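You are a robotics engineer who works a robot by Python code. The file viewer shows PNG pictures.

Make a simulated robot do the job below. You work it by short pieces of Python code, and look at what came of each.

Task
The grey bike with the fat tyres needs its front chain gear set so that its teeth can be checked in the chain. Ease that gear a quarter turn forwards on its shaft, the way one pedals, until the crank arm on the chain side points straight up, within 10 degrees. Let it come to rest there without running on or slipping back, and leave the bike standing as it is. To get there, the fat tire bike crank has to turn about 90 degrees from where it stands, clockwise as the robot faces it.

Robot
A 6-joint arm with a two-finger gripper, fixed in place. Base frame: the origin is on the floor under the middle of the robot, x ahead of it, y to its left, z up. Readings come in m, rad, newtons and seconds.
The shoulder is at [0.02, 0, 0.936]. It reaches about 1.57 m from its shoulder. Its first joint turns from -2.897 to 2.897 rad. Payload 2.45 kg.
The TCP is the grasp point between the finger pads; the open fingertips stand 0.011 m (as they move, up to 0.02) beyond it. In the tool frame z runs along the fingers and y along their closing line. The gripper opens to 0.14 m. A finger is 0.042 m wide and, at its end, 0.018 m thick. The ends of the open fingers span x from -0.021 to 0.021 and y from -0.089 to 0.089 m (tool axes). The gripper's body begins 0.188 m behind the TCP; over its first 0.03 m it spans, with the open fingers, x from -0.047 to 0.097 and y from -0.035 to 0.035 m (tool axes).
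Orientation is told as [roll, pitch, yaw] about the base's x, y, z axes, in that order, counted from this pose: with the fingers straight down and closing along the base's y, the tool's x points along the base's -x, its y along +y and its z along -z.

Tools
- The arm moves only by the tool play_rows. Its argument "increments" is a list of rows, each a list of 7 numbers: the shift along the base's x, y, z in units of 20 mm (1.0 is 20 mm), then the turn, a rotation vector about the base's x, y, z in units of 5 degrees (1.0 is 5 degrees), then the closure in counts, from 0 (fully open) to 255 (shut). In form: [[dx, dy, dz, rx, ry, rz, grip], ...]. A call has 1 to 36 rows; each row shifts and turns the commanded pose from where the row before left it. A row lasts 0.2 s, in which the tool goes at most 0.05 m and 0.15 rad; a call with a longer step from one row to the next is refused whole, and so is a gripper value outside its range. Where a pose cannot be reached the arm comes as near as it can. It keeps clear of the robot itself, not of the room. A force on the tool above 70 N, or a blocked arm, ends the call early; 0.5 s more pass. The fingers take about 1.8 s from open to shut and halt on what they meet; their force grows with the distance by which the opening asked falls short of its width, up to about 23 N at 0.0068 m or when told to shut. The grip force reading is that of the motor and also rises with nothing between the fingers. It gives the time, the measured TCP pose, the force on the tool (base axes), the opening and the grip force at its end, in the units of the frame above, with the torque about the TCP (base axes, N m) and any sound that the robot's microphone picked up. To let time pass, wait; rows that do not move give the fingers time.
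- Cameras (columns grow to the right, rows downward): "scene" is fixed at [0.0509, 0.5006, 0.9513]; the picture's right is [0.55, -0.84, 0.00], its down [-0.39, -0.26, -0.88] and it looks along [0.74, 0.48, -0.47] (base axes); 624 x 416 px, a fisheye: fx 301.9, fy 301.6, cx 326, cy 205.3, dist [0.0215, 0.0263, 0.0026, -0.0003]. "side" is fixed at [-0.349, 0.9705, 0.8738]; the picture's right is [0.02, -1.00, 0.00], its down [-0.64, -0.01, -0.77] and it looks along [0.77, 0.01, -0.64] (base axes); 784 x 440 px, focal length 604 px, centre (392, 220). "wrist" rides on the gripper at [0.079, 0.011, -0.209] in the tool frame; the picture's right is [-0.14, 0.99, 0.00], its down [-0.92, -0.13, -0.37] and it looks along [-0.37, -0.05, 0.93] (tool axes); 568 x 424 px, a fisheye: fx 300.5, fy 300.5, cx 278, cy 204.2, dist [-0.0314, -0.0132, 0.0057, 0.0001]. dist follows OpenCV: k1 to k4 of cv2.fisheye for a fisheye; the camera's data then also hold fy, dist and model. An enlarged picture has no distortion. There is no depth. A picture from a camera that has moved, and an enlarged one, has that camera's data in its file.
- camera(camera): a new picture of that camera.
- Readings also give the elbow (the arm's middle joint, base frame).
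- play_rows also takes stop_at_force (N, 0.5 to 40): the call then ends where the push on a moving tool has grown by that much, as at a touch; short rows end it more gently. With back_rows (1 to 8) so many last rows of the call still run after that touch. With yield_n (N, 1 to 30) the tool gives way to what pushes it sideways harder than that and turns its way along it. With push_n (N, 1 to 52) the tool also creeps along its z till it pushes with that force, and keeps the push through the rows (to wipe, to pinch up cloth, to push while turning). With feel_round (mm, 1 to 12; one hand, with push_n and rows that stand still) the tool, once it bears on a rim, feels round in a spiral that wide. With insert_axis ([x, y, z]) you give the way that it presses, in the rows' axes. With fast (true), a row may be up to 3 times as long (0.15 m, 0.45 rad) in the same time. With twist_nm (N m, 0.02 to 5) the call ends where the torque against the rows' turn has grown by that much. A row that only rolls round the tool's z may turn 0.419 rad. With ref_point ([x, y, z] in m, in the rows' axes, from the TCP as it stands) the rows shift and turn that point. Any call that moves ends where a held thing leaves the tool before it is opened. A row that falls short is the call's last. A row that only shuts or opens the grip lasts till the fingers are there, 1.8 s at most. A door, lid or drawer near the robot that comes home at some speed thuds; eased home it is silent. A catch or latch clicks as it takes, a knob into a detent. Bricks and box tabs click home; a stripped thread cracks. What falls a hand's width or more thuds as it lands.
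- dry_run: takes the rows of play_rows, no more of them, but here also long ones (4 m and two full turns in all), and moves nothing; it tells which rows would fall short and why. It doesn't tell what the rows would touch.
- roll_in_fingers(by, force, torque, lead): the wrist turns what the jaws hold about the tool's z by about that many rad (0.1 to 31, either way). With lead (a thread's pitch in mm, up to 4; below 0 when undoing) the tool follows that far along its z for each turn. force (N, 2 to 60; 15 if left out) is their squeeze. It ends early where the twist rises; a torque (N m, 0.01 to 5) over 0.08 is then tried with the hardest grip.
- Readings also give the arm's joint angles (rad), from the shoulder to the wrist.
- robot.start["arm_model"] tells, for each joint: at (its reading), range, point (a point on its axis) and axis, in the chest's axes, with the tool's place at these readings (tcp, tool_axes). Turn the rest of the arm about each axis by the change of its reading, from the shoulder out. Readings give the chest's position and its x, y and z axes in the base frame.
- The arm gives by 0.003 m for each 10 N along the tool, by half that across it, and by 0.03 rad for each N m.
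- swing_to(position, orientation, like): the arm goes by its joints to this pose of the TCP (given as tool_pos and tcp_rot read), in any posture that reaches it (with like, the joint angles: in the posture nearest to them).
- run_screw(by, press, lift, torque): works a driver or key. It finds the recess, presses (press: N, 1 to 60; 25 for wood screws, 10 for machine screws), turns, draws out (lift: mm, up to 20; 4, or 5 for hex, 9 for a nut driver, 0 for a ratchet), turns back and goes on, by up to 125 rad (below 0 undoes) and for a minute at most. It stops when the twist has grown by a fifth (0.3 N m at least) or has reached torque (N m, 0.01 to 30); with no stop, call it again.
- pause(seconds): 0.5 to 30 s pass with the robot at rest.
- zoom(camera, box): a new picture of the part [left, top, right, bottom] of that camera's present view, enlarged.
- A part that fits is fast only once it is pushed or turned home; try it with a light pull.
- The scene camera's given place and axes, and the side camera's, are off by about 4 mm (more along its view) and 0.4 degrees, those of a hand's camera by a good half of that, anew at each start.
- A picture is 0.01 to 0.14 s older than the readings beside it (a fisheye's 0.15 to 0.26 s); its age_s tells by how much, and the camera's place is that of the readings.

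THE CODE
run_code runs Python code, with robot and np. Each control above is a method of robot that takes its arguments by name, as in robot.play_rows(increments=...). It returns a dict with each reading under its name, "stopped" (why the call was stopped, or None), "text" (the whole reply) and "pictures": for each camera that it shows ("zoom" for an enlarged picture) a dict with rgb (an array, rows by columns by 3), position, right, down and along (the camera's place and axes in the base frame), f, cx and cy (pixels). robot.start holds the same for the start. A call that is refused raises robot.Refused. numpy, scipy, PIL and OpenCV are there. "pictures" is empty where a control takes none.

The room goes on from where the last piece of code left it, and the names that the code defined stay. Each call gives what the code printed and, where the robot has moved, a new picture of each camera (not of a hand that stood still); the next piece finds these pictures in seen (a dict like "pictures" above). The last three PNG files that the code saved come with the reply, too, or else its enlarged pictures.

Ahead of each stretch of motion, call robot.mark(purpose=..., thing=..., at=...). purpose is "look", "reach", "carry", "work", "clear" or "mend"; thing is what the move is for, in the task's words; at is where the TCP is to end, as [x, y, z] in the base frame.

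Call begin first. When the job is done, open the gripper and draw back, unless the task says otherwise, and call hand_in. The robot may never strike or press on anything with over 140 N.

Request:
begin()

```text
The code runs in /workdir/runs/start0.
time_s: 0.0
tool_pos: [0.1985, 0.793, 0.4495]
tcp_rot: [0.001, 0.0, 0.0]
ft_force: [-0.3, 0.4, -0.6]
ft_torque: [-0.01, 0.04, -0.03]
finger_gap: 0.1402
grip_force: 0.1
joint angles: [-1.349, 0.986, 0.0, 1.868, 0.0, 0.288, 1.349]
elbow: [0.154, 0.5972, 1.2825]
chest position: [-0.0012, 0.001, 0.9353]
chest axes: [[1.0, 0.0, 0.0], [0.0, 1.0, -0.0002], [0.0, 0.0002, 1.0]]
at 0 s; pictures: scene, wrist, side
```

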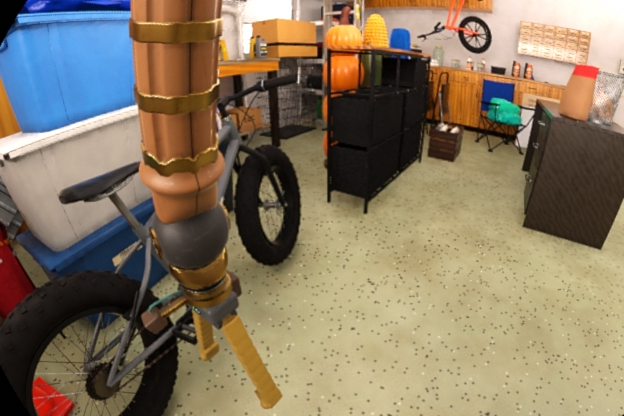

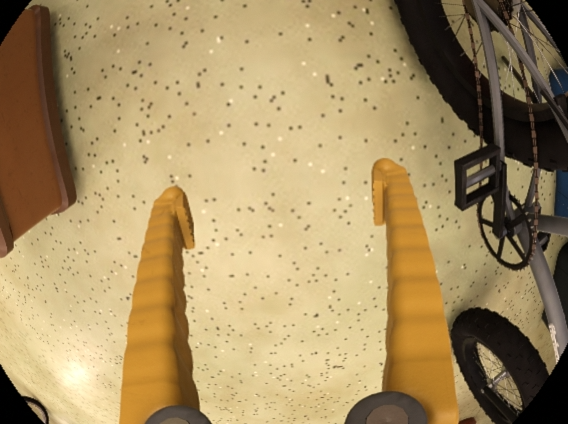

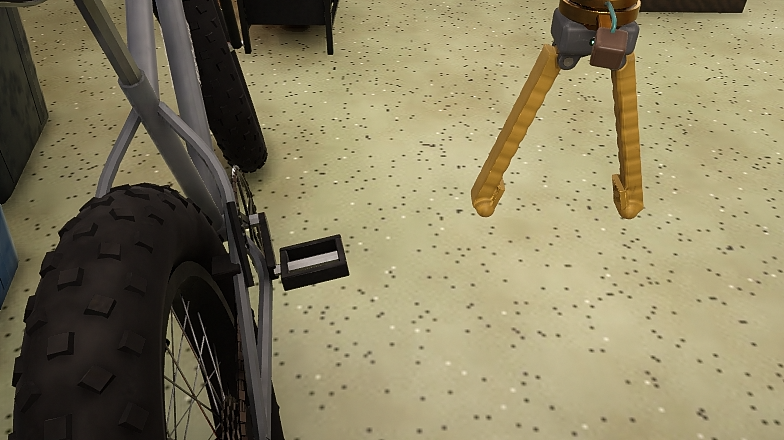

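```python
from PIL import Image
print(robot.start.keys())
print(robot.start['arm_model'])
for k,v in robot.start['pictures'].items():
    print(k,{a:b for a,b in v.items() if a!='rgb'})
z1=robot.zoom(camera='side',box=[190,150,370,310])
z2=robot.zoom(camera='wrist',box=[430,120,568,290])
z3=robot.zoom(camera='scene',box=[90,250,250,400])
for z in (z1,z2,z3):
    print(z['text']); print({a:(b if a!='rgb' else b.shape) for a,b in z['pictures']['zoom'].items()})
```

```text
dict_keys(['stopped', 'text', 'time_s', 'tool_pos', 'tcp_rot', 'ft_force', 'ft_torque', 'finger_gap', 'grip_force', 'joint angles', 'elbow', 'chest position', 'chest axes', 'pictures', 'arm_model'])
{'at': [-1.34984, 0.98541, 0.0, 1.86733, -0.00017, 0.28885, 1.35001], 'range': [[-2.86234, 2.86234], [-1.46608, 2.05949], [0.0, 0.0], [0.03491, 2.56563], [-2.86234, 2.86234], [-2.00713, 2.00713], [-3.00197, 3.00197]], 'point': [[0.02, -0.0001, -0.2169], [0.02, -0.0002, 0.0003], [0.0583, 0.1706, 0.1163], [0.1536, 0.5949, 0.3471], [0.1747, 0.6889, 0.1921], [0.1981, 0.7929, -0.1664], [0.1981, 0.7929, -0.2364]], 'axis': [[0.0, 0.0002, -1.0], [-0.9757, 0.2191, 0.0], [0.0, 0.0, 0.0], [-0.9757, 0.2191, 0.0], [0.0625, 0.2781, -0.9585], [-0.9757, 0.219, 0.0], [0.0001, 0.0002, -1.0]], 'slides': [False, False, False, False, False, False, False], 'tcp': [0.1981, 0.7929, -0.4864], 'tool_axes': [[-1.0, 0.0, -0.0001], [0.0, 1.0, 0.0002], [0.0001, 0.0002, -1.0]]}
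scene {'position': array([0.0509, 0.5006, 0.9513]), 'right': array([ 0.5477, -0.8367,  0.    ]), 'down': array([-0.394 , -0.2579, -0.8822]), 'along': array([ 0.7381,  0.4832, -0.4709]), 'f': 301.9, 'cx': 326.0, 'cy': 205.3, 'fy': 301.6, 'dist': array([ 0.0215,  0.0263,  0.0026, -0.0003]), 'model': 'fisheye', 'age_s': 0.188}
wrist {'position': array([0.1202, 0.8045, 0.657 ]), 'right': array([ 1.370e-01,  9.906e-01, -5.000e-04]), 'down': array([ 0.9209, -0.1273,  0.3685]), 'along': array([ 0.3649, -0.051 , -0.9297]), 'f': 300.5, 'cx': 278.0, 'cy': 204.2, 'fy': 300.5, 'dist': array([-0.0314, -0.0132,  0.0057,  0.0001]), 'model': 'fisheye', 'age_s': 0.234}
side {'position': array([-0.349 ,  0.9705,  0.8738]), 'right': array([ 0.0196, -0.9998,  0.    ]), 'down': array([-0.6408, -0.0125, -0.7676]), 'along': array([ 0.7675,  0.015 , -0.6409]), 'f': 604.4, 'cx': 392.0, 'cy': 220.0, 'age_s': 0.059}
2.75 times; it has an f, cx and cy of its own
{'position': array([-0.349 ,  0.9705,  0.8738]), 'right': array([ 0.0196, -0.9998,  0.    ]), 'down': array([-0.6408, -0.0125, -0.7676]), 'along': array([ 0.7675,  0.015 , -0.6409]), 'f': 1662.2, 'cx': 700.0, 'cy': 192.5, 'age_s': 0.059, 'rgb': (440, 784, 3)}
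1.69 times; it has an f, cx and cy of its own
{'position': array([0.1202, 0.8045, 0.657 ]), 'right': array([ 1.370e-01,  9.906e-01, -5.000e-04]), 'down': array([ 0.9209, -0.1273,  0.3685]), 'along': array([ 0.3649, -0.051 , -0.9297]), 'f': 508.0, 'cx': -284.7, 'cy': 281.2, 'age_s': 0.234, 'rgb': (568, 568, 3)}
2.39 times; it has an f, cx and cy of its own
{'position': array([0.0509, 0.5006, 0.9513]), 'right': array([ 0.5477, -0.8367,  0.    ]), 'down': array([-0.394 , -0.2579, -0.8822]), 'along': array([ 0.7381,  0.4832, -0.4709]), 'f': 720.7, 'cx': 810.2, 'cy': -77.6, 'age_s': 0.188, 'rgb': (624, 624, 3)}
at 0 s; pictures: 002_zoom.png, 003_zoom.png, 004_zoom.png
```

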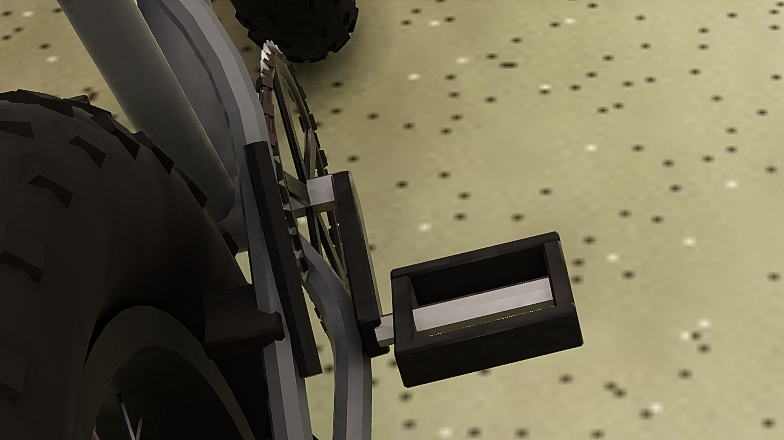

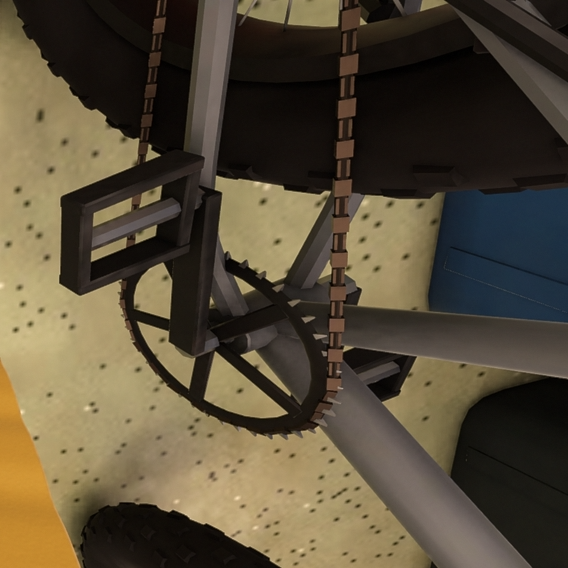

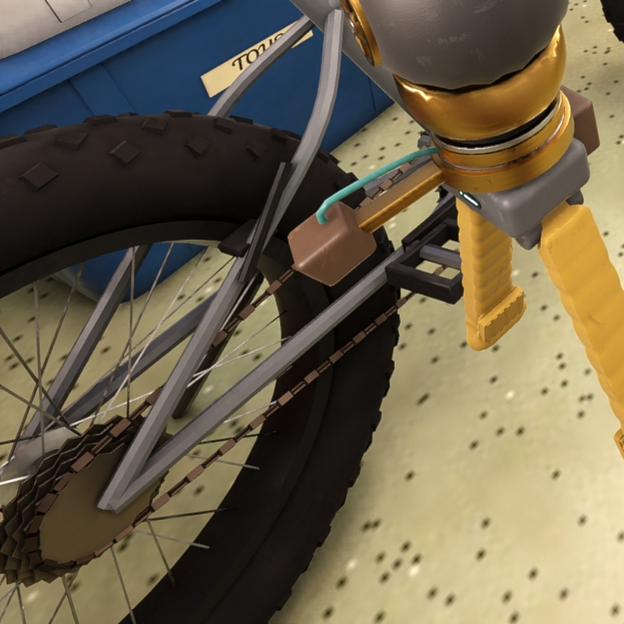

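```python
def Z(cam,box,name,gain=1.0,gamma=0.6):
    z=robot.zoom(camera=cam,box=box); p=z['pictures']['zoom']
    im=(np.clip((p['rgb']/255.)**gamma*gain,0,1)*255).astype(np.uint8)
    I=Image.fromarray(im); I=I.resize((I.width*2,I.height*2),Image.LANCZOS); I.save(name)
    print(z['text'],p['rgb'].shape,p['f'],p['cx'],p['cy'])
    return p
s1=Z('side',[215,190,365,300],'a.png')
w1=Z('wrist',[448,138,530,240],'b.png')
c1=Z('scene',[160,295,215,350],'c.png')
```

```text
4.00 times; it has an f, cx and cy of its own (440, 784, 3) 2417.8 800.0 120.0
3.38 times; it has an f, cx and cy of its own (568, 568, 3) 1014.3 -654.6 359.5
7.71 times; it has an f, cx and cy of its own (624, 624, 3) 2327.8 1535.4 -726.6
at 0 s; pictures: a.png, b.png, c.png
```

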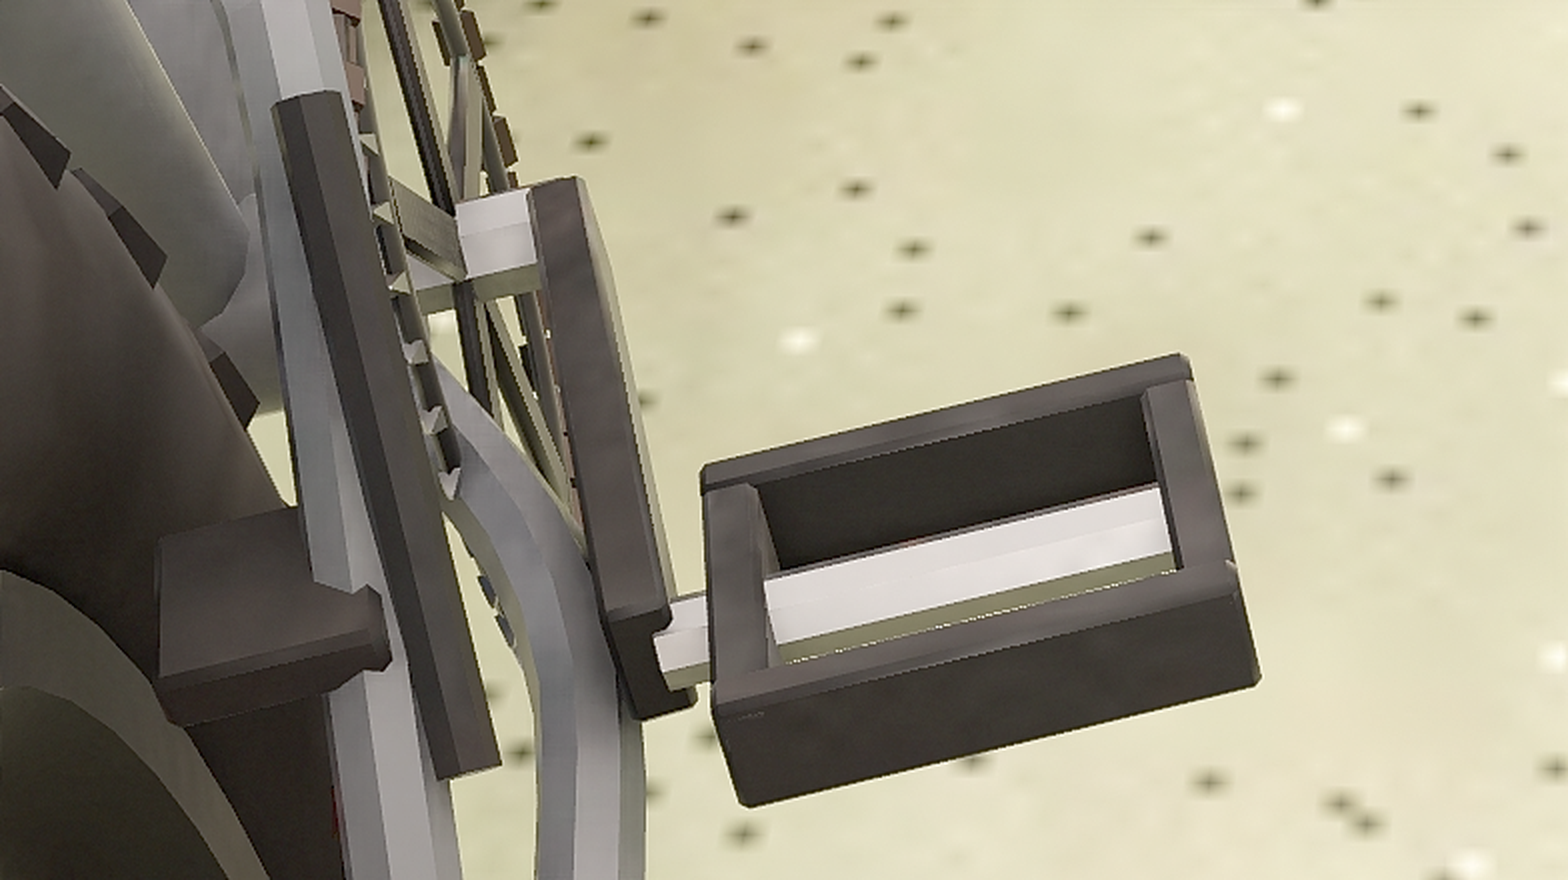

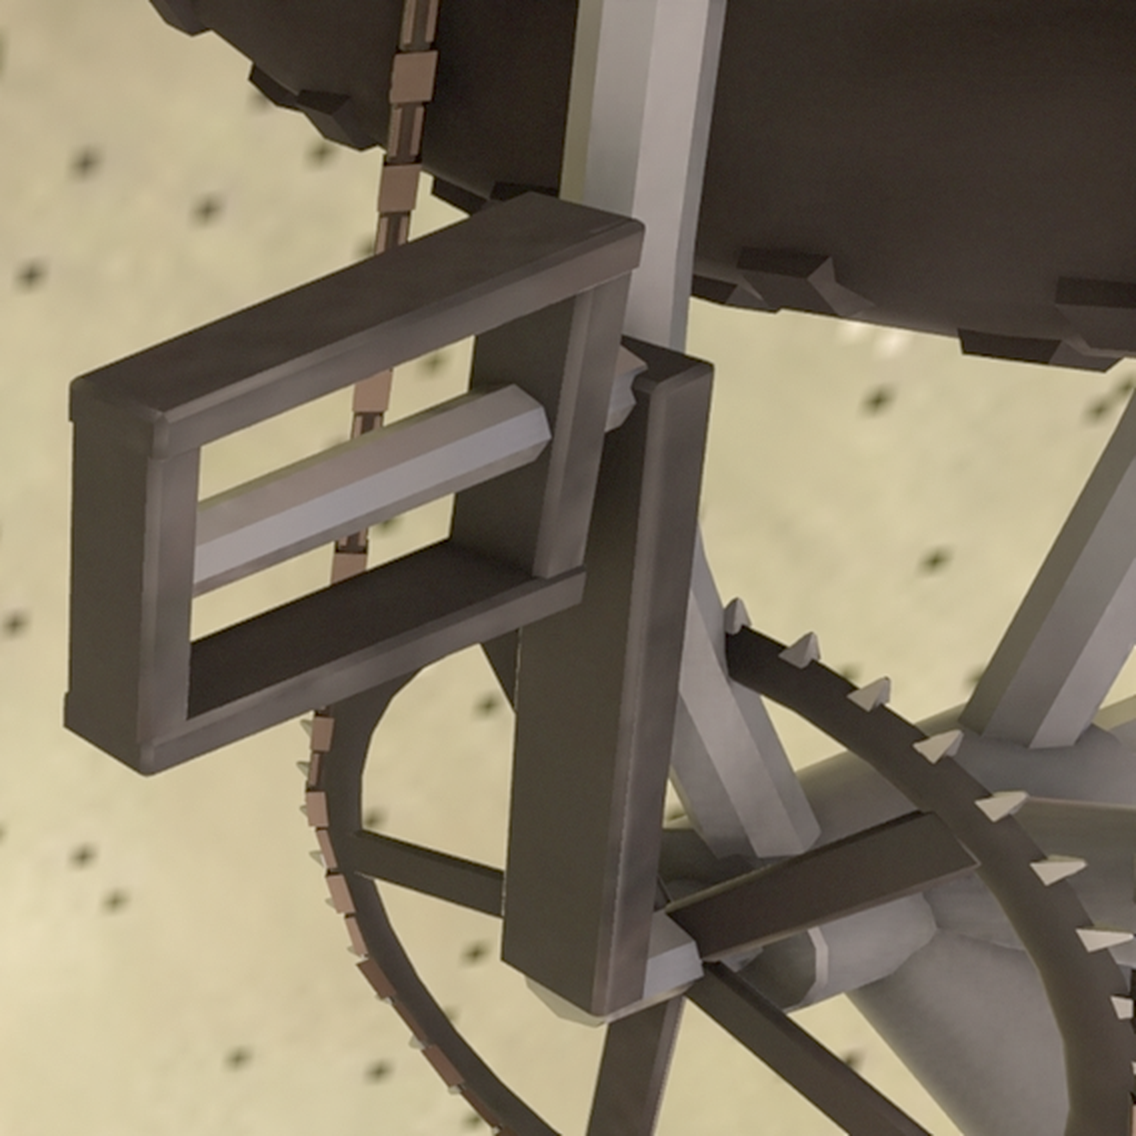

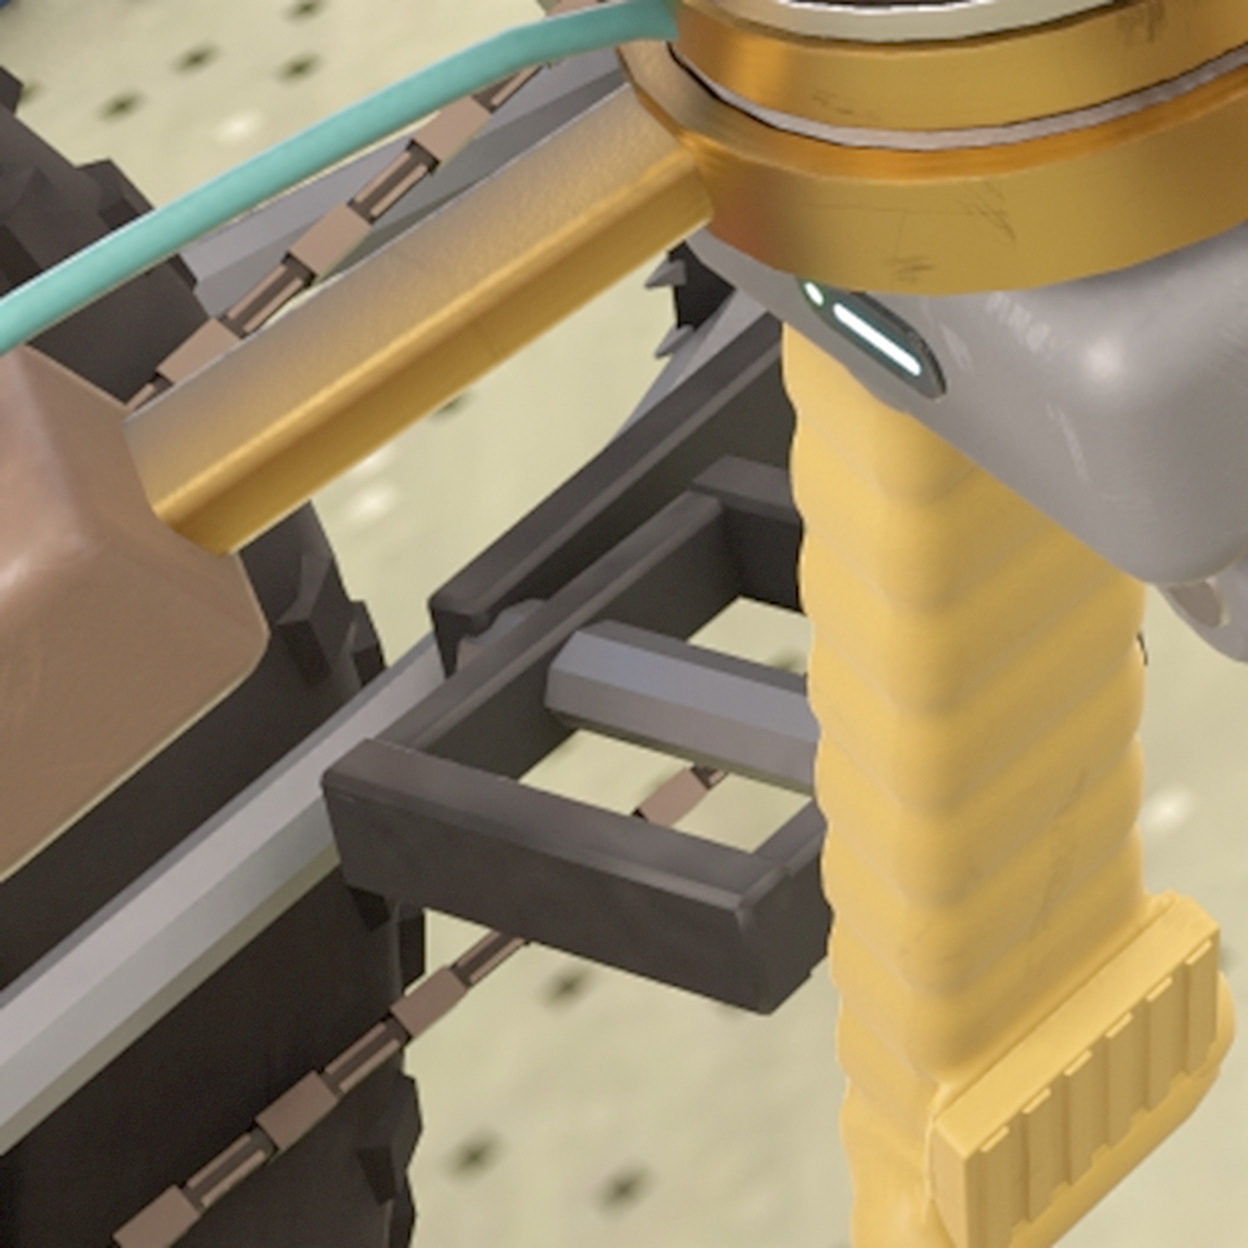

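```python
np.set_printoptions(precision=4,suppress=True)
def ray(p,uv,s=2):
    u=(uv[0]+0.5)/s-0.5; v=(uv[1]+0.5)/s-0.5
    u=uv[0]/s; v=uv[1]/s
    d=np.array(p['along'])+np.array(p['right'])*(u-p['cx'])/p['f']+np.array(p['down'])*(v-p['cy'])/p['f']
    return np.array(p['position']),d/np.linalg.norm(d)
def tri(rs):
    A=sum(np.eye(3)-np.outer(d,d) for o,d in rs); b=sum((np.eye(3)-np.outer(d,d))@o for o,d in rs)
    x=np.linalg.solve(A,b); return x,[float(np.linalg.norm(np.cross(x-o,d))) for o,d in rs]
obs={'TRI':((714,703),(644,222),(323,775)),'TRO':((1238,572),(160,415),(742,905)),'TFI':((702,466),(583,600),(727,455)),'TFO':((1188,353),(145,776),None),
'BRI':((748,808),(532,191),(345,880)),'BRO':((1262,683),(71,381),(765,1015)),
'cPTI':((606,617),(713,366),(430,600)),'cPTO':((668,607),(650,390),(470,615)),'cHTI':((528,186),(645,1000),None),'cHTO':((582,177),(600,1018),None)}
P={}
for k,o in obs.items():
    rs=[ray(p,uv) for p,uv in zip((s1,w1,c1),o) if uv]
    P[k],e=tri(rs); x2,e2=tri(rs[:2]); print(k,P[k],np.round(e,4),x2,np.round(e2,4))
s2=Z('side',[0,0,400,440],'a.png')
w2=Z('wrist',[400,0,568,420],'b.png')
c2=Z('scene',[0,60,330,416],'c.png')
```

```text
TRI [0.2161 1.1288 0.2985] [0.0005 0.003  0.0032] [0.2141 1.1287 0.302 ] [0.0007 0.0007]
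TRO [0.2355 1.0424 0.311 ] [0.001  0.0026 0.003 ] [0.2333 1.0424 0.3147] [0.0003 0.0003]
TFI [0.2922 1.1457 0.2831] [0.0006 0.0035 0.003 ] [0.2895 1.1451 0.2868] [0.0016 0.0016]
TFO [0.3099 1.059  0.2976] [0.0017 0.0017] [0.3099 1.059  0.2976] [0.0017 0.0017]
BRI [0.2124 1.1256 0.2786] [0.0007 0.0031 0.0025] [0.2105 1.1253 0.2816] [0.0015 0.0015]
BRO [0.2329 1.0401 0.2892] [0.0008 0.0029 0.0021] [0.2313 1.0401 0.292 ] [0.0015 0.0015]
cPTI [0.2459 1.1538 0.29  ] [0.0004 0.0033 0.003 ] [0.244  1.1535 0.2932] [0.0015 0.0015]
cPTO [0.248  1.1434 0.2909] [0.0007 0.0027 0.0021] [0.247  1.1434 0.2929] [0.0015 0.0015]
cHTI [0.3994 1.201  0.2615] [0.0017 0.0017] [0.3994 1.201  0.2615] [0.0017 0.0017]
cHTO [0.4015 1.1905 0.2627] [0.0021 0.0021] [0.4015 1.1905 0.2627] [0.0021 0.0021]
1.00 times; it has an f, cx and cy of its own (440, 784, 3) 604.4 392.0 220.0
0.44 times; it has an f, cx and cy of its own (568, 568, 3) 132.5 283.8 283.8
0.70 times; it has an f, cx and cy of its own (624, 624, 3) 211.1 452.6 171.1
at 0 s; pictures: a.png, b.png, c.png
```

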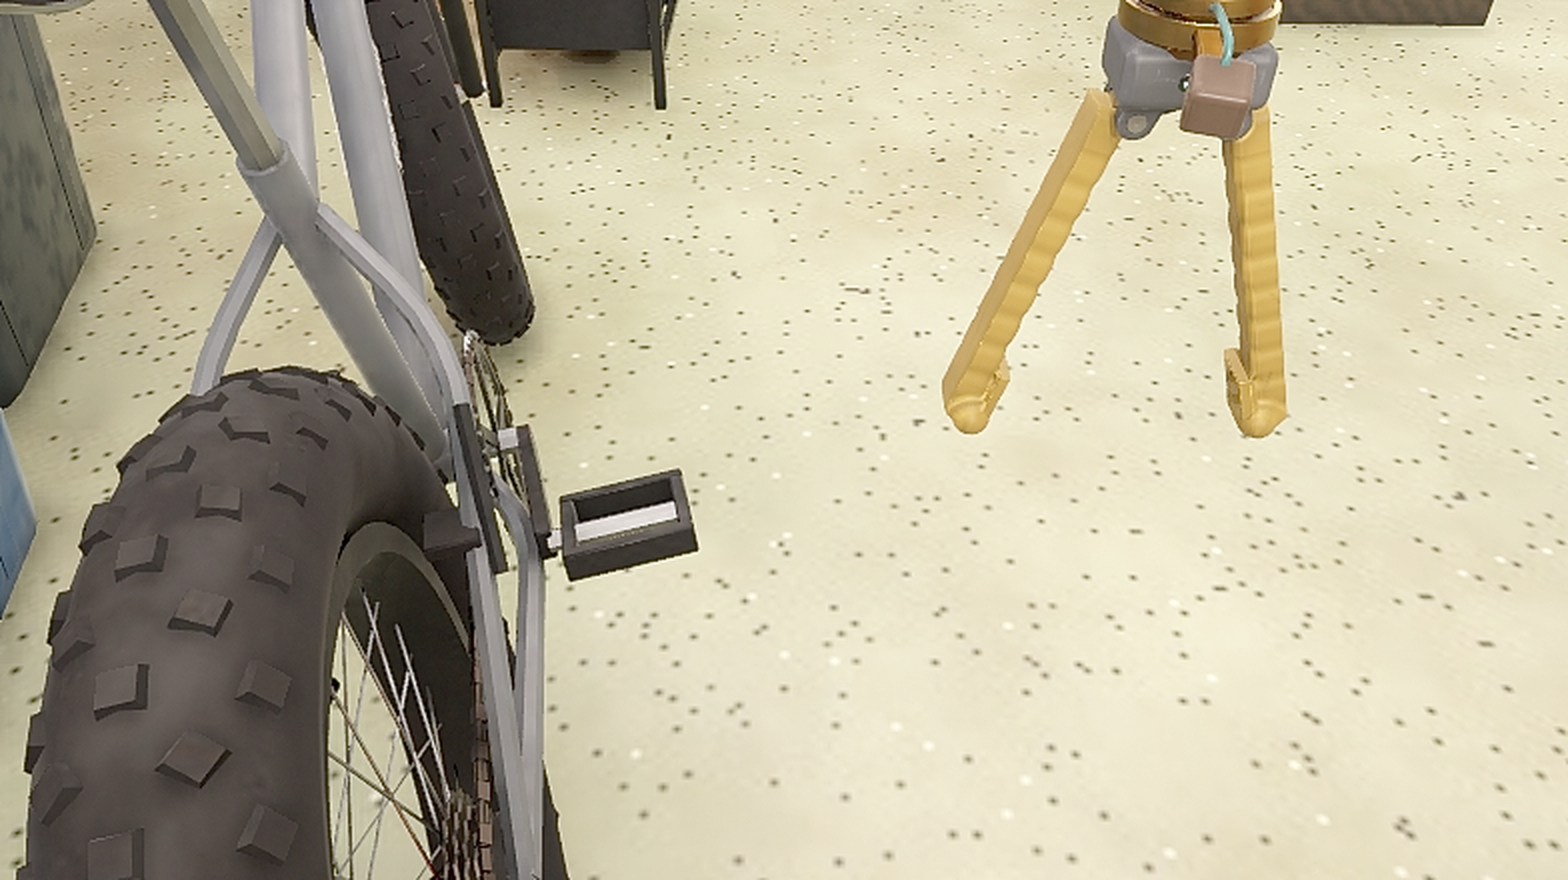

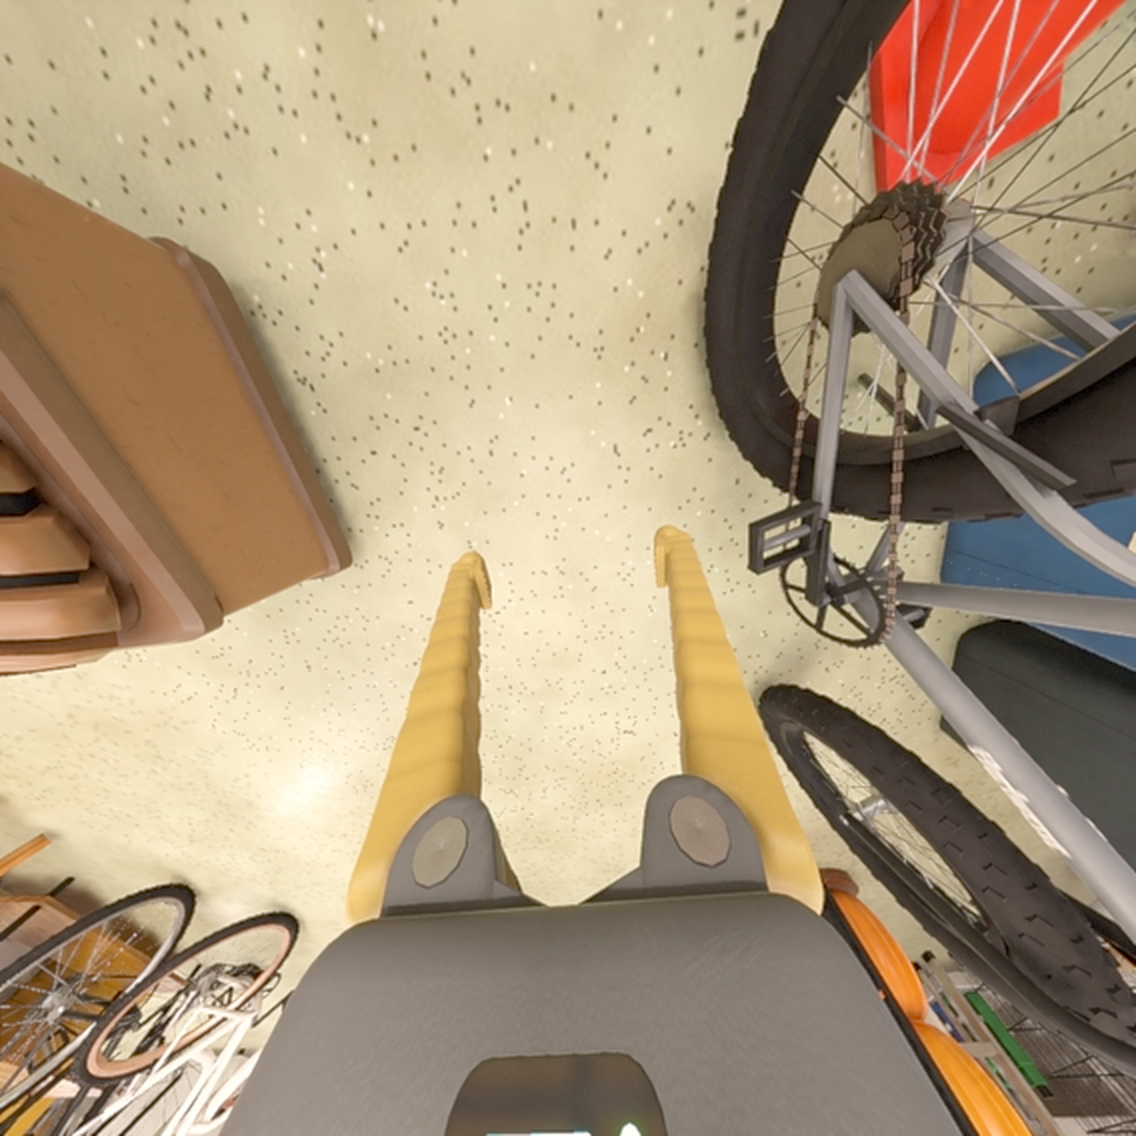

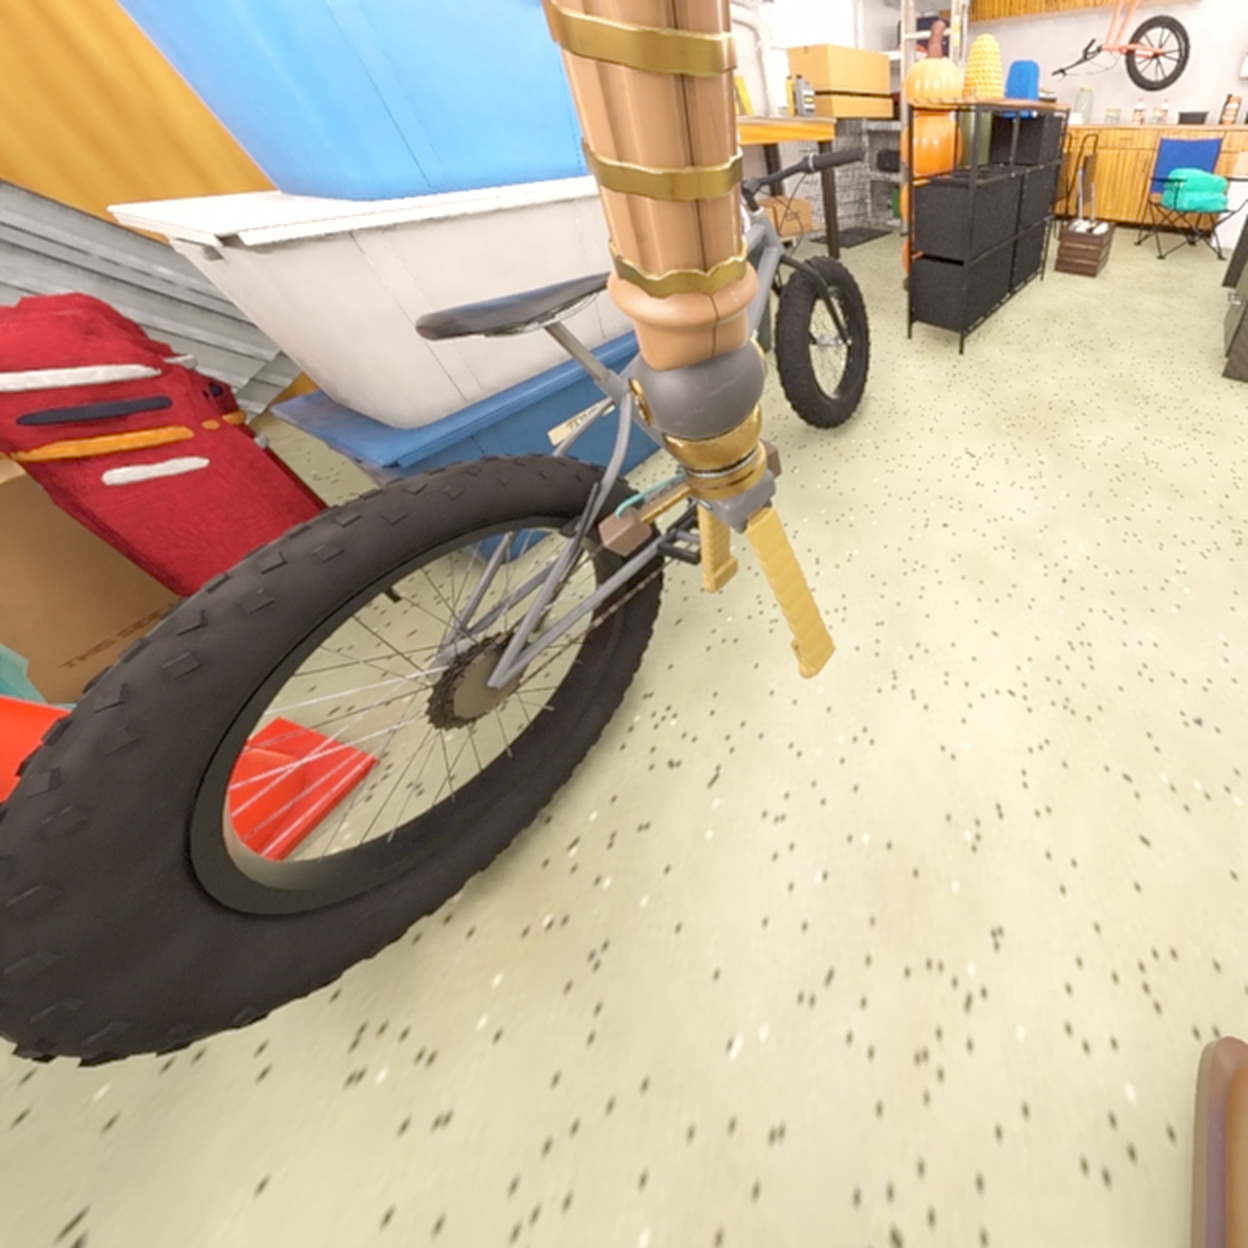

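```python
from scipy.spatial.transform import Rotation as Rot
from scipy.optimize import least_squares
am=robot.start['arm_model']; chest=np.array(robot.start['chest position'])
def fk(q,pts=False):
    R=np.eye(3); t=np.zeros(3); out=[]
    for i in range(7):
        a=np.array(am['axis'][i]); p=np.array(am['point'][i]); out.append(R@p+t+chest)
        if np.linalg.norm(a)<.5: continue
        Ri=Rot.from_rotvec(a/np.linalg.norm(a)*(q[i]-am['at'][i])).as_matrix()
        t=R@(p-Ri@p)+t; R=R@Ri
    r=(R@np.array(am['tcp'])+t+chest, R@np.array(am['tool_axes']).T)
    return r+(out,) if pts else r
idx=[0,1,3,4,5,6]
def ik(p,R,q0):
    def f(x):
        q=np.zeros(7); q[idx]=x; a,b=fk(q)
        return np.r_[a-p,0.3*Rot.from_matrix(b@R.T).as_rotvec()]
    s=least_squares(f,np.array(q0)[idx]); q=np.zeros(7); q[idx]=s.x; return q,s.cost
un=lambda v:np.array(v)/np.linalg.norm(v)
ax=un((P['TRI']-P['TRO'])+(P['BRI']-P['BRO'])+(np.array([0.2895,1.1451,0.2868])-P['TFO']))  # into the bike
fw=un(np.cross(ax,[0,0,1])); up=np.cross(fw,ax)
print(ax,fw,up)
B=np.array([fw,ax,up])
for k in P: print(k,B@(P[k]-P['cHTO']))
rad=P['cPTO']-P['cHTO']; rad=un(rad-ax*(rad@ax)); print(np.degrees(np.arctan2(rad@up,-rad@fw)))
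tan=np.cross(ax,rad); print(rad,tan)
Rg=np.array([rad,tan,ax]).T
pe=(P['TRO']+P['TFO'])/2-tan*0.011
hub=P['cHTO']-tan*0.012
print(pe,hub)
q=[-1.2,1.6,0,1.2,0.5,-1.2,1.0]
q,c=ik(pe-ax*0.08,Rg,q); print('pre',q,c)
for a in range(0,100,15):
    Ra=Rot.from_rotvec(ax*np.radians(a)).as_matrix()
    q,c=ik(hub+Ra@(pe+ax*0.008-hub),Ra@Rg,q); print(a,q,round(c,8))
w3=Z('wrist',[465,180,555,280],'b.png')
s3=Z('side',[200,155,300,265],'a.png')
```

```text
[-0.2258  0.9659 -0.1264] [ 0.9738  0.2276 -0.    ] [-0.0288  0.1231  0.992 ]
TRI [-0.1946 -0.0222  0.0333]
TRO [-0.1953 -0.1116  0.0344]
TFI [-0.1166 -0.0211  0.0179]
TFO [-0.1192 -0.1107  0.0211]
BRI [-0.1989 -0.022   0.0132]
BRO [-0.1984 -0.1105  0.0126]
cPTI [-0.1599 -0.0038  0.0271]
cPTO [-0.1602 -0.0143  0.0266]
cHTI [0.0003 0.0108 0.0002]
cHTO [0. 0. 0.]
9.427957810960445
[-0.9653 -0.2044  0.1625] [0.1311 0.1587 0.9786]
[0.2712 1.0489 0.2935] [0.3999 1.1886 0.2509]
pre [-1.0928  1.5611  0.      1.5866 -0.7072 -1.4485  1.7314] 4.458094385420239e-19
0 [-1.1626  1.5916  0.      1.4281 -0.6509 -1.3464  1.8097] 0.0
15 [-1.1537  1.5384  0.      1.464  -0.6624 -1.3333  2.0833] 0.0
30 [-1.1354  1.4949  0.      1.476  -0.686  -1.3105  2.3677] 0.0
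45 [-1.1098  1.4646  0.      1.4637 -0.72   -1.2811  2.662 ] 0.0
60 [-1.0794  1.4504  0.      1.4275 -0.7619 -1.2488  2.965 ] 0.0
75 [-1.0469  1.454   0.      1.3692 -0.8091 -1.2167  3.2748] 0.0
90 [-1.0147  1.4756  0.      1.2912 -0.8584 -1.187   3.5892] 0.0
2.53 times; it has an f, cx and cy of its own (568, 568, 3) 759.0 -556.9 177.1
4.00 times; it has an f, cx and cy of its own (440, 784, 3) 2417.8 960.0 260.0
at 0 s; pictures: b.png, a.png
```

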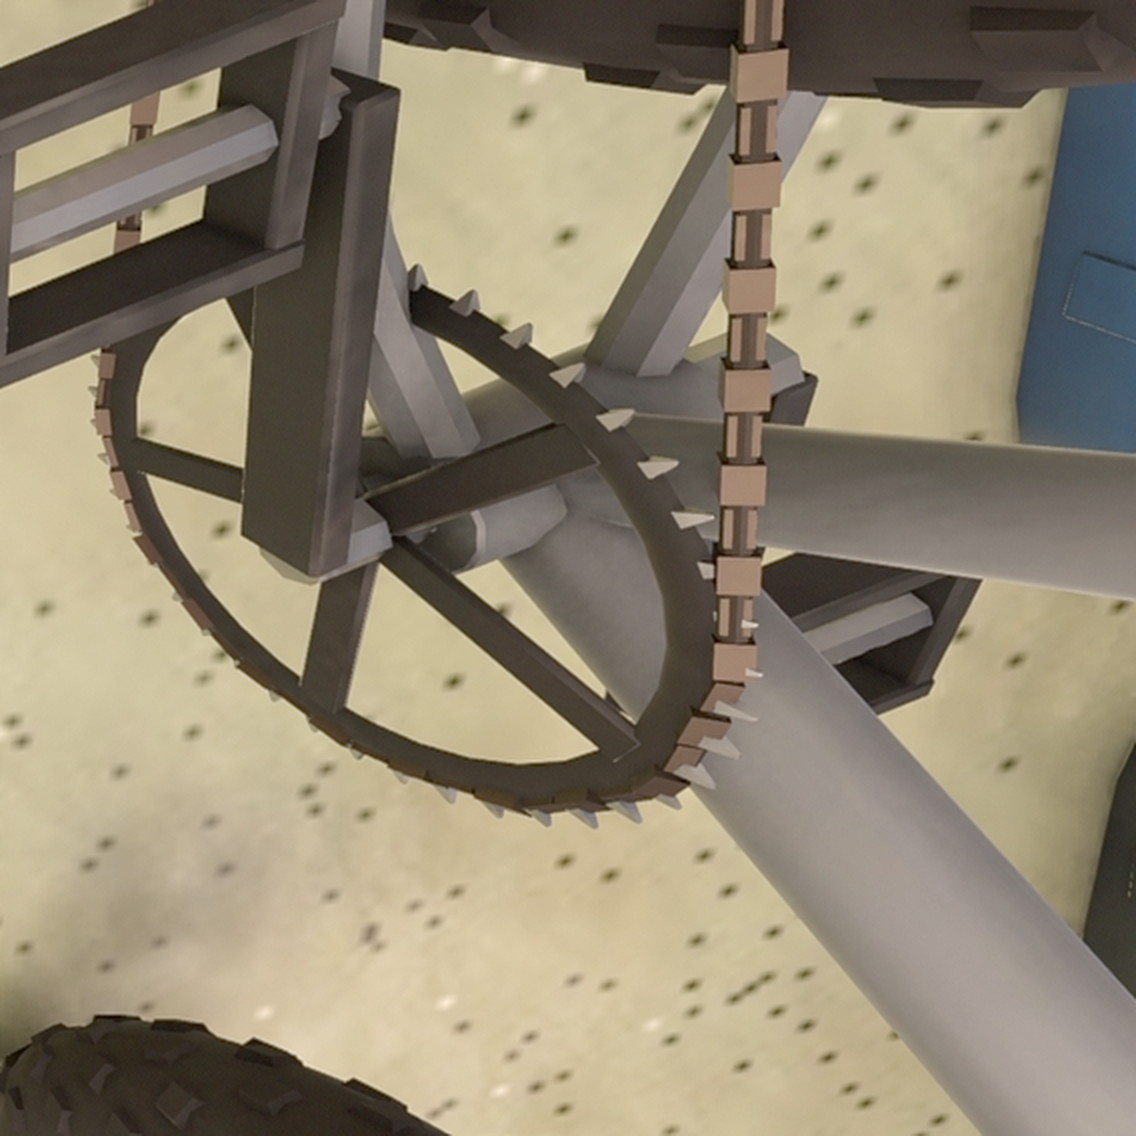

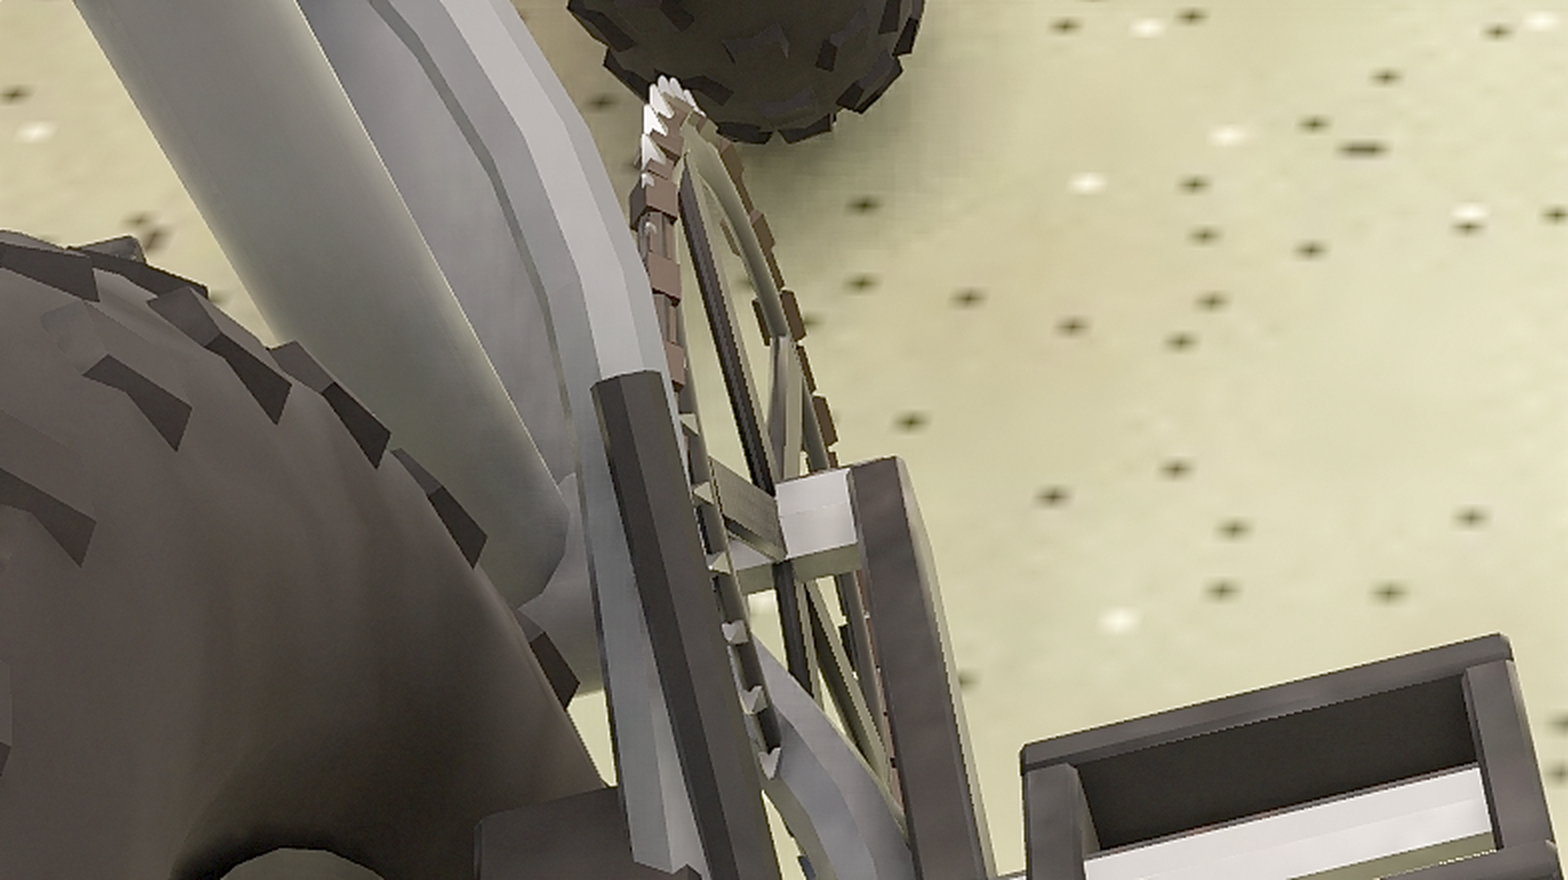

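```python
R0=np.diag([-1.,1,-1])
def rpy(R): return Rot.from_matrix(R@R0.T).as_euler('xyz')
def Rof(r): return Rot.from_euler('xyz',r).as_matrix()@R0
Rg=np.array([-rad,-tan,ax]).T
pre=pe-ax*0.085
q0=np.array(robot.start['joint angles'])
qp,c=ik(pre,Rg,[-1.09,1.56,0,1.58,-0.7,-1.45,-1.4]); print(pre,rpy(Rg),qp,c)
for s in np.linspace(0,1,11):
    p,R,o=fk(q0+(qp-q0)*s,True)
    tips=[p+R@np.array([x,y,0.011]) for x in(-.021,.021) for y in(-.089,.089)]
    print(round(s,1),p,'tip depth past pedal end',round(max((t-pe)@ax for t in tips),3),'wrist',o[5],'elbow',o[3])
q=qp
for a in range(0,100,15):
    Ra=Rot.from_rotvec(ax*np.radians(a)).as_matrix()
    q,c=ik(hub+Ra@(pe+ax*0.008-hub),Ra@Rg,q); print(a,q,fk(q,True)[2][3],fk(q,True)[2][5])
```

```text
[0.2904 0.9668 0.3042] [-1.4423 -0.1632 -2.933 ] [-1.0885  1.5599  0.      1.5949 -0.711  -1.4538 -1.4148] 1.4498080691491362e-17
0.0 [0.1974 0.7932 0.4483] tip depth past pedal end -0.158 wrist [0.1975 0.7933 0.7683] elbow [0.1529 0.596  1.282 ]
0.1 [0.2326 0.8355 0.4102] tip depth past pedal end -0.122 wrist [0.2189 0.7916 0.7269] elbow [0.173  0.6106 1.2465]
0.2 [0.2616 0.8752 0.378 ] tip depth past pedal end -0.088 wrist [0.2397 0.7872 0.6849] elbow [0.1934 0.6225 1.2099]
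0.3 [0.2838 0.9111 0.3516] tip depth past pedal end -0.066 wrist [0.2597 0.78   0.6425] elbow [0.2139 0.6318 1.1724]
0.4 [0.2993 0.942  0.3306] tip depth past pedal end -0.054 wrist [0.2788 0.7702 0.5998] elbow [0.2342 0.6383 1.1341]
0.5 [0.3083 0.9666 0.3149] tip depth past pedal end -0.05 wrist [0.2968 0.7576 0.5569] elbow [0.2543 0.6421 1.0952]
0.6 [0.3115 0.9841 0.3042] tip depth past pedal end -0.051 wrist [0.3134 0.7425 0.514 ] elbow [0.2739 0.6433 1.0557]
0.7 [0.31   0.9934 0.2982] tip depth past pedal end -0.033 wrist [0.3284 0.7249 0.4712] elbow [0.2928 0.6417 1.0159]
0.8 [0.305  0.9939 0.2966] tip depth past pedal end -0.031 wrist [0.3418 0.7048 0.4286] elbow [0.3109 0.6375 0.9758]
0.9 [0.298  0.9851 0.2988] tip depth past pedal end -0.045 wrist [0.3532 0.6823 0.3864] elbow [0.3279 0.6307 0.9355]
1.0 [0.2904 0.9668 0.3042] tip depth past pedal end -0.074 wrist [0.3627 0.6577 0.3447] elbow [0.3436 0.6214 0.8953]
0 [-1.1626  1.5918  0.      1.428  -0.6509 -1.3464 -1.3319] [0.2961 0.6422 0.873 ] [0.3417 0.7476 0.3329]
15 [-1.1538  1.5385  0.      1.464  -0.6623 -1.3334 -1.0583] [0.3027 0.6419 0.9103] [0.353  0.7554 0.3723]
30 [-1.1355  1.4949  0.      1.4761 -0.6859 -1.3106 -0.774 ] [0.3145 0.637  0.9409] [0.374  0.7648 0.407 ]
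45 [-1.1099  1.4646  0.      1.4638 -0.7199 -1.2812 -0.4797] [0.3305 0.6288 0.9621] [0.4033 0.7753 0.4348]
60 [-1.0795  1.4504  0.      1.4277 -0.7618 -1.2489 -0.1767] [0.3493 0.6186 0.9721] [0.4388 0.7861 0.4536]
75 [-1.047   1.4539  0.      1.3694 -0.8089 -1.2168  0.1331] [0.3692 0.6077 0.9696] [0.4783 0.7964 0.4623]
90 [-1.0147  1.4755  0.      1.2915 -0.8582 -1.187   0.4475] [0.3889 0.5965 0.9545] [0.5189 0.8057 0.4603]
at 0 s; pictures: none, as the robot has not moved
```

```python
pre=pe-ax*0.09
robot.mark(purpose='reach',thing='chain-side pedal of the fat tire bike crank',at=[float(x) for x in pe+ax*0.008])
r=robot.swing_to(position=[float(x) for x in pre],orientation=[float(x) for x in rpy(Rg)],like=[float(x) for x in qp])
print(r['text'])
```

```text
time_s: 5.2
tool_pos: [0.2923, 0.9619, 0.3055]
tcp_rot: [-1.443, -0.163, -2.937]
ft_force: [-0.8, -0.5, 0.5]
ft_torque: [-0.03, 0.01, -0.02]
finger_gap: 0.1402
grip_force: 0.1
joint angles: [-1.087, 1.559, 0.0, 1.602, -0.71, -1.457, -1.421]
elbow: [0.3462, 0.6195, 0.8937]
chest position: [-0.0011, 0.001, 0.9353]
chest axes: [[1.0, 0.0, -0.0001], [0.0, 1.0, -0.0002], [0.0001, 0.0002, 1.0]]
at 5 s; pictures: scene, wrist, side
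```

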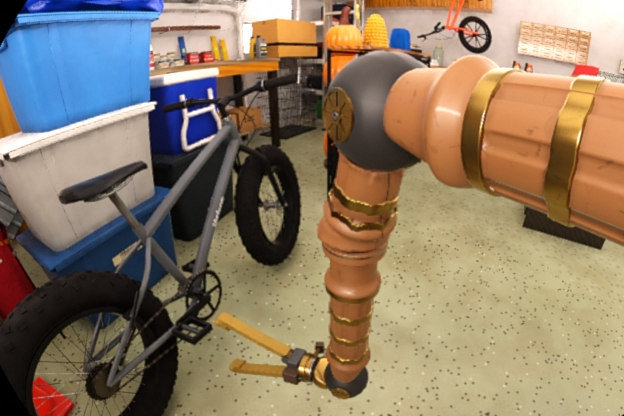

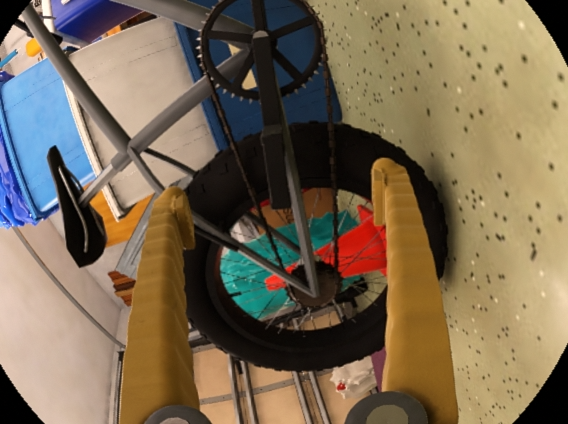

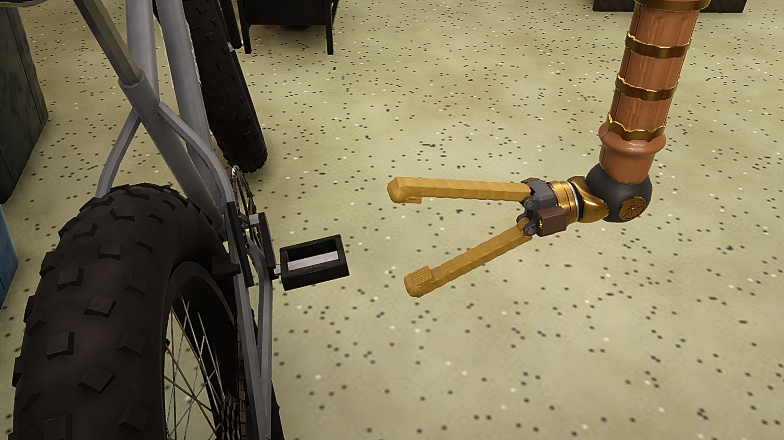

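```python
start_scene=seen['scene']; start_side=seen['side']
w4=Z('wrist',[195,0,335,125],'a.png',gamma=0.45)
w5=Z('wrist',[220,110,330,220],'b.png',gamma=0.45)
c4=Z('scene',[155,262,240,347],'c.png',gamma=0.5)
print({a:b for a,b in w4.items() if a!='rgb'})
```

```text
3.20 times; it has an f, cx and cy of its own (568, 568, 3) 961.7 338.8 828.2
4.91 times; it has an f, cx and cy of its own (568, 568, 3) 1476.3 299.8 488.3
5.40 times; it has an f, cx and cy of its own (624, 624, 3) 1629.7 1105.1 -305.6
{'position': array([0.4134, 0.7756, 0.3092]), 'right': array([-0.261 , -0.1873, -0.9469]), 'down': array([-0.7899, -0.5224,  0.321 ]), 'along': array([-0.5548,  0.8319, -0.0116]), 'f': 961.7, 'cx': 338.8, 'cy': 828.2, 'age_s': 0.242}
at 5 s; pictures: a.png, b.png, c.png
```

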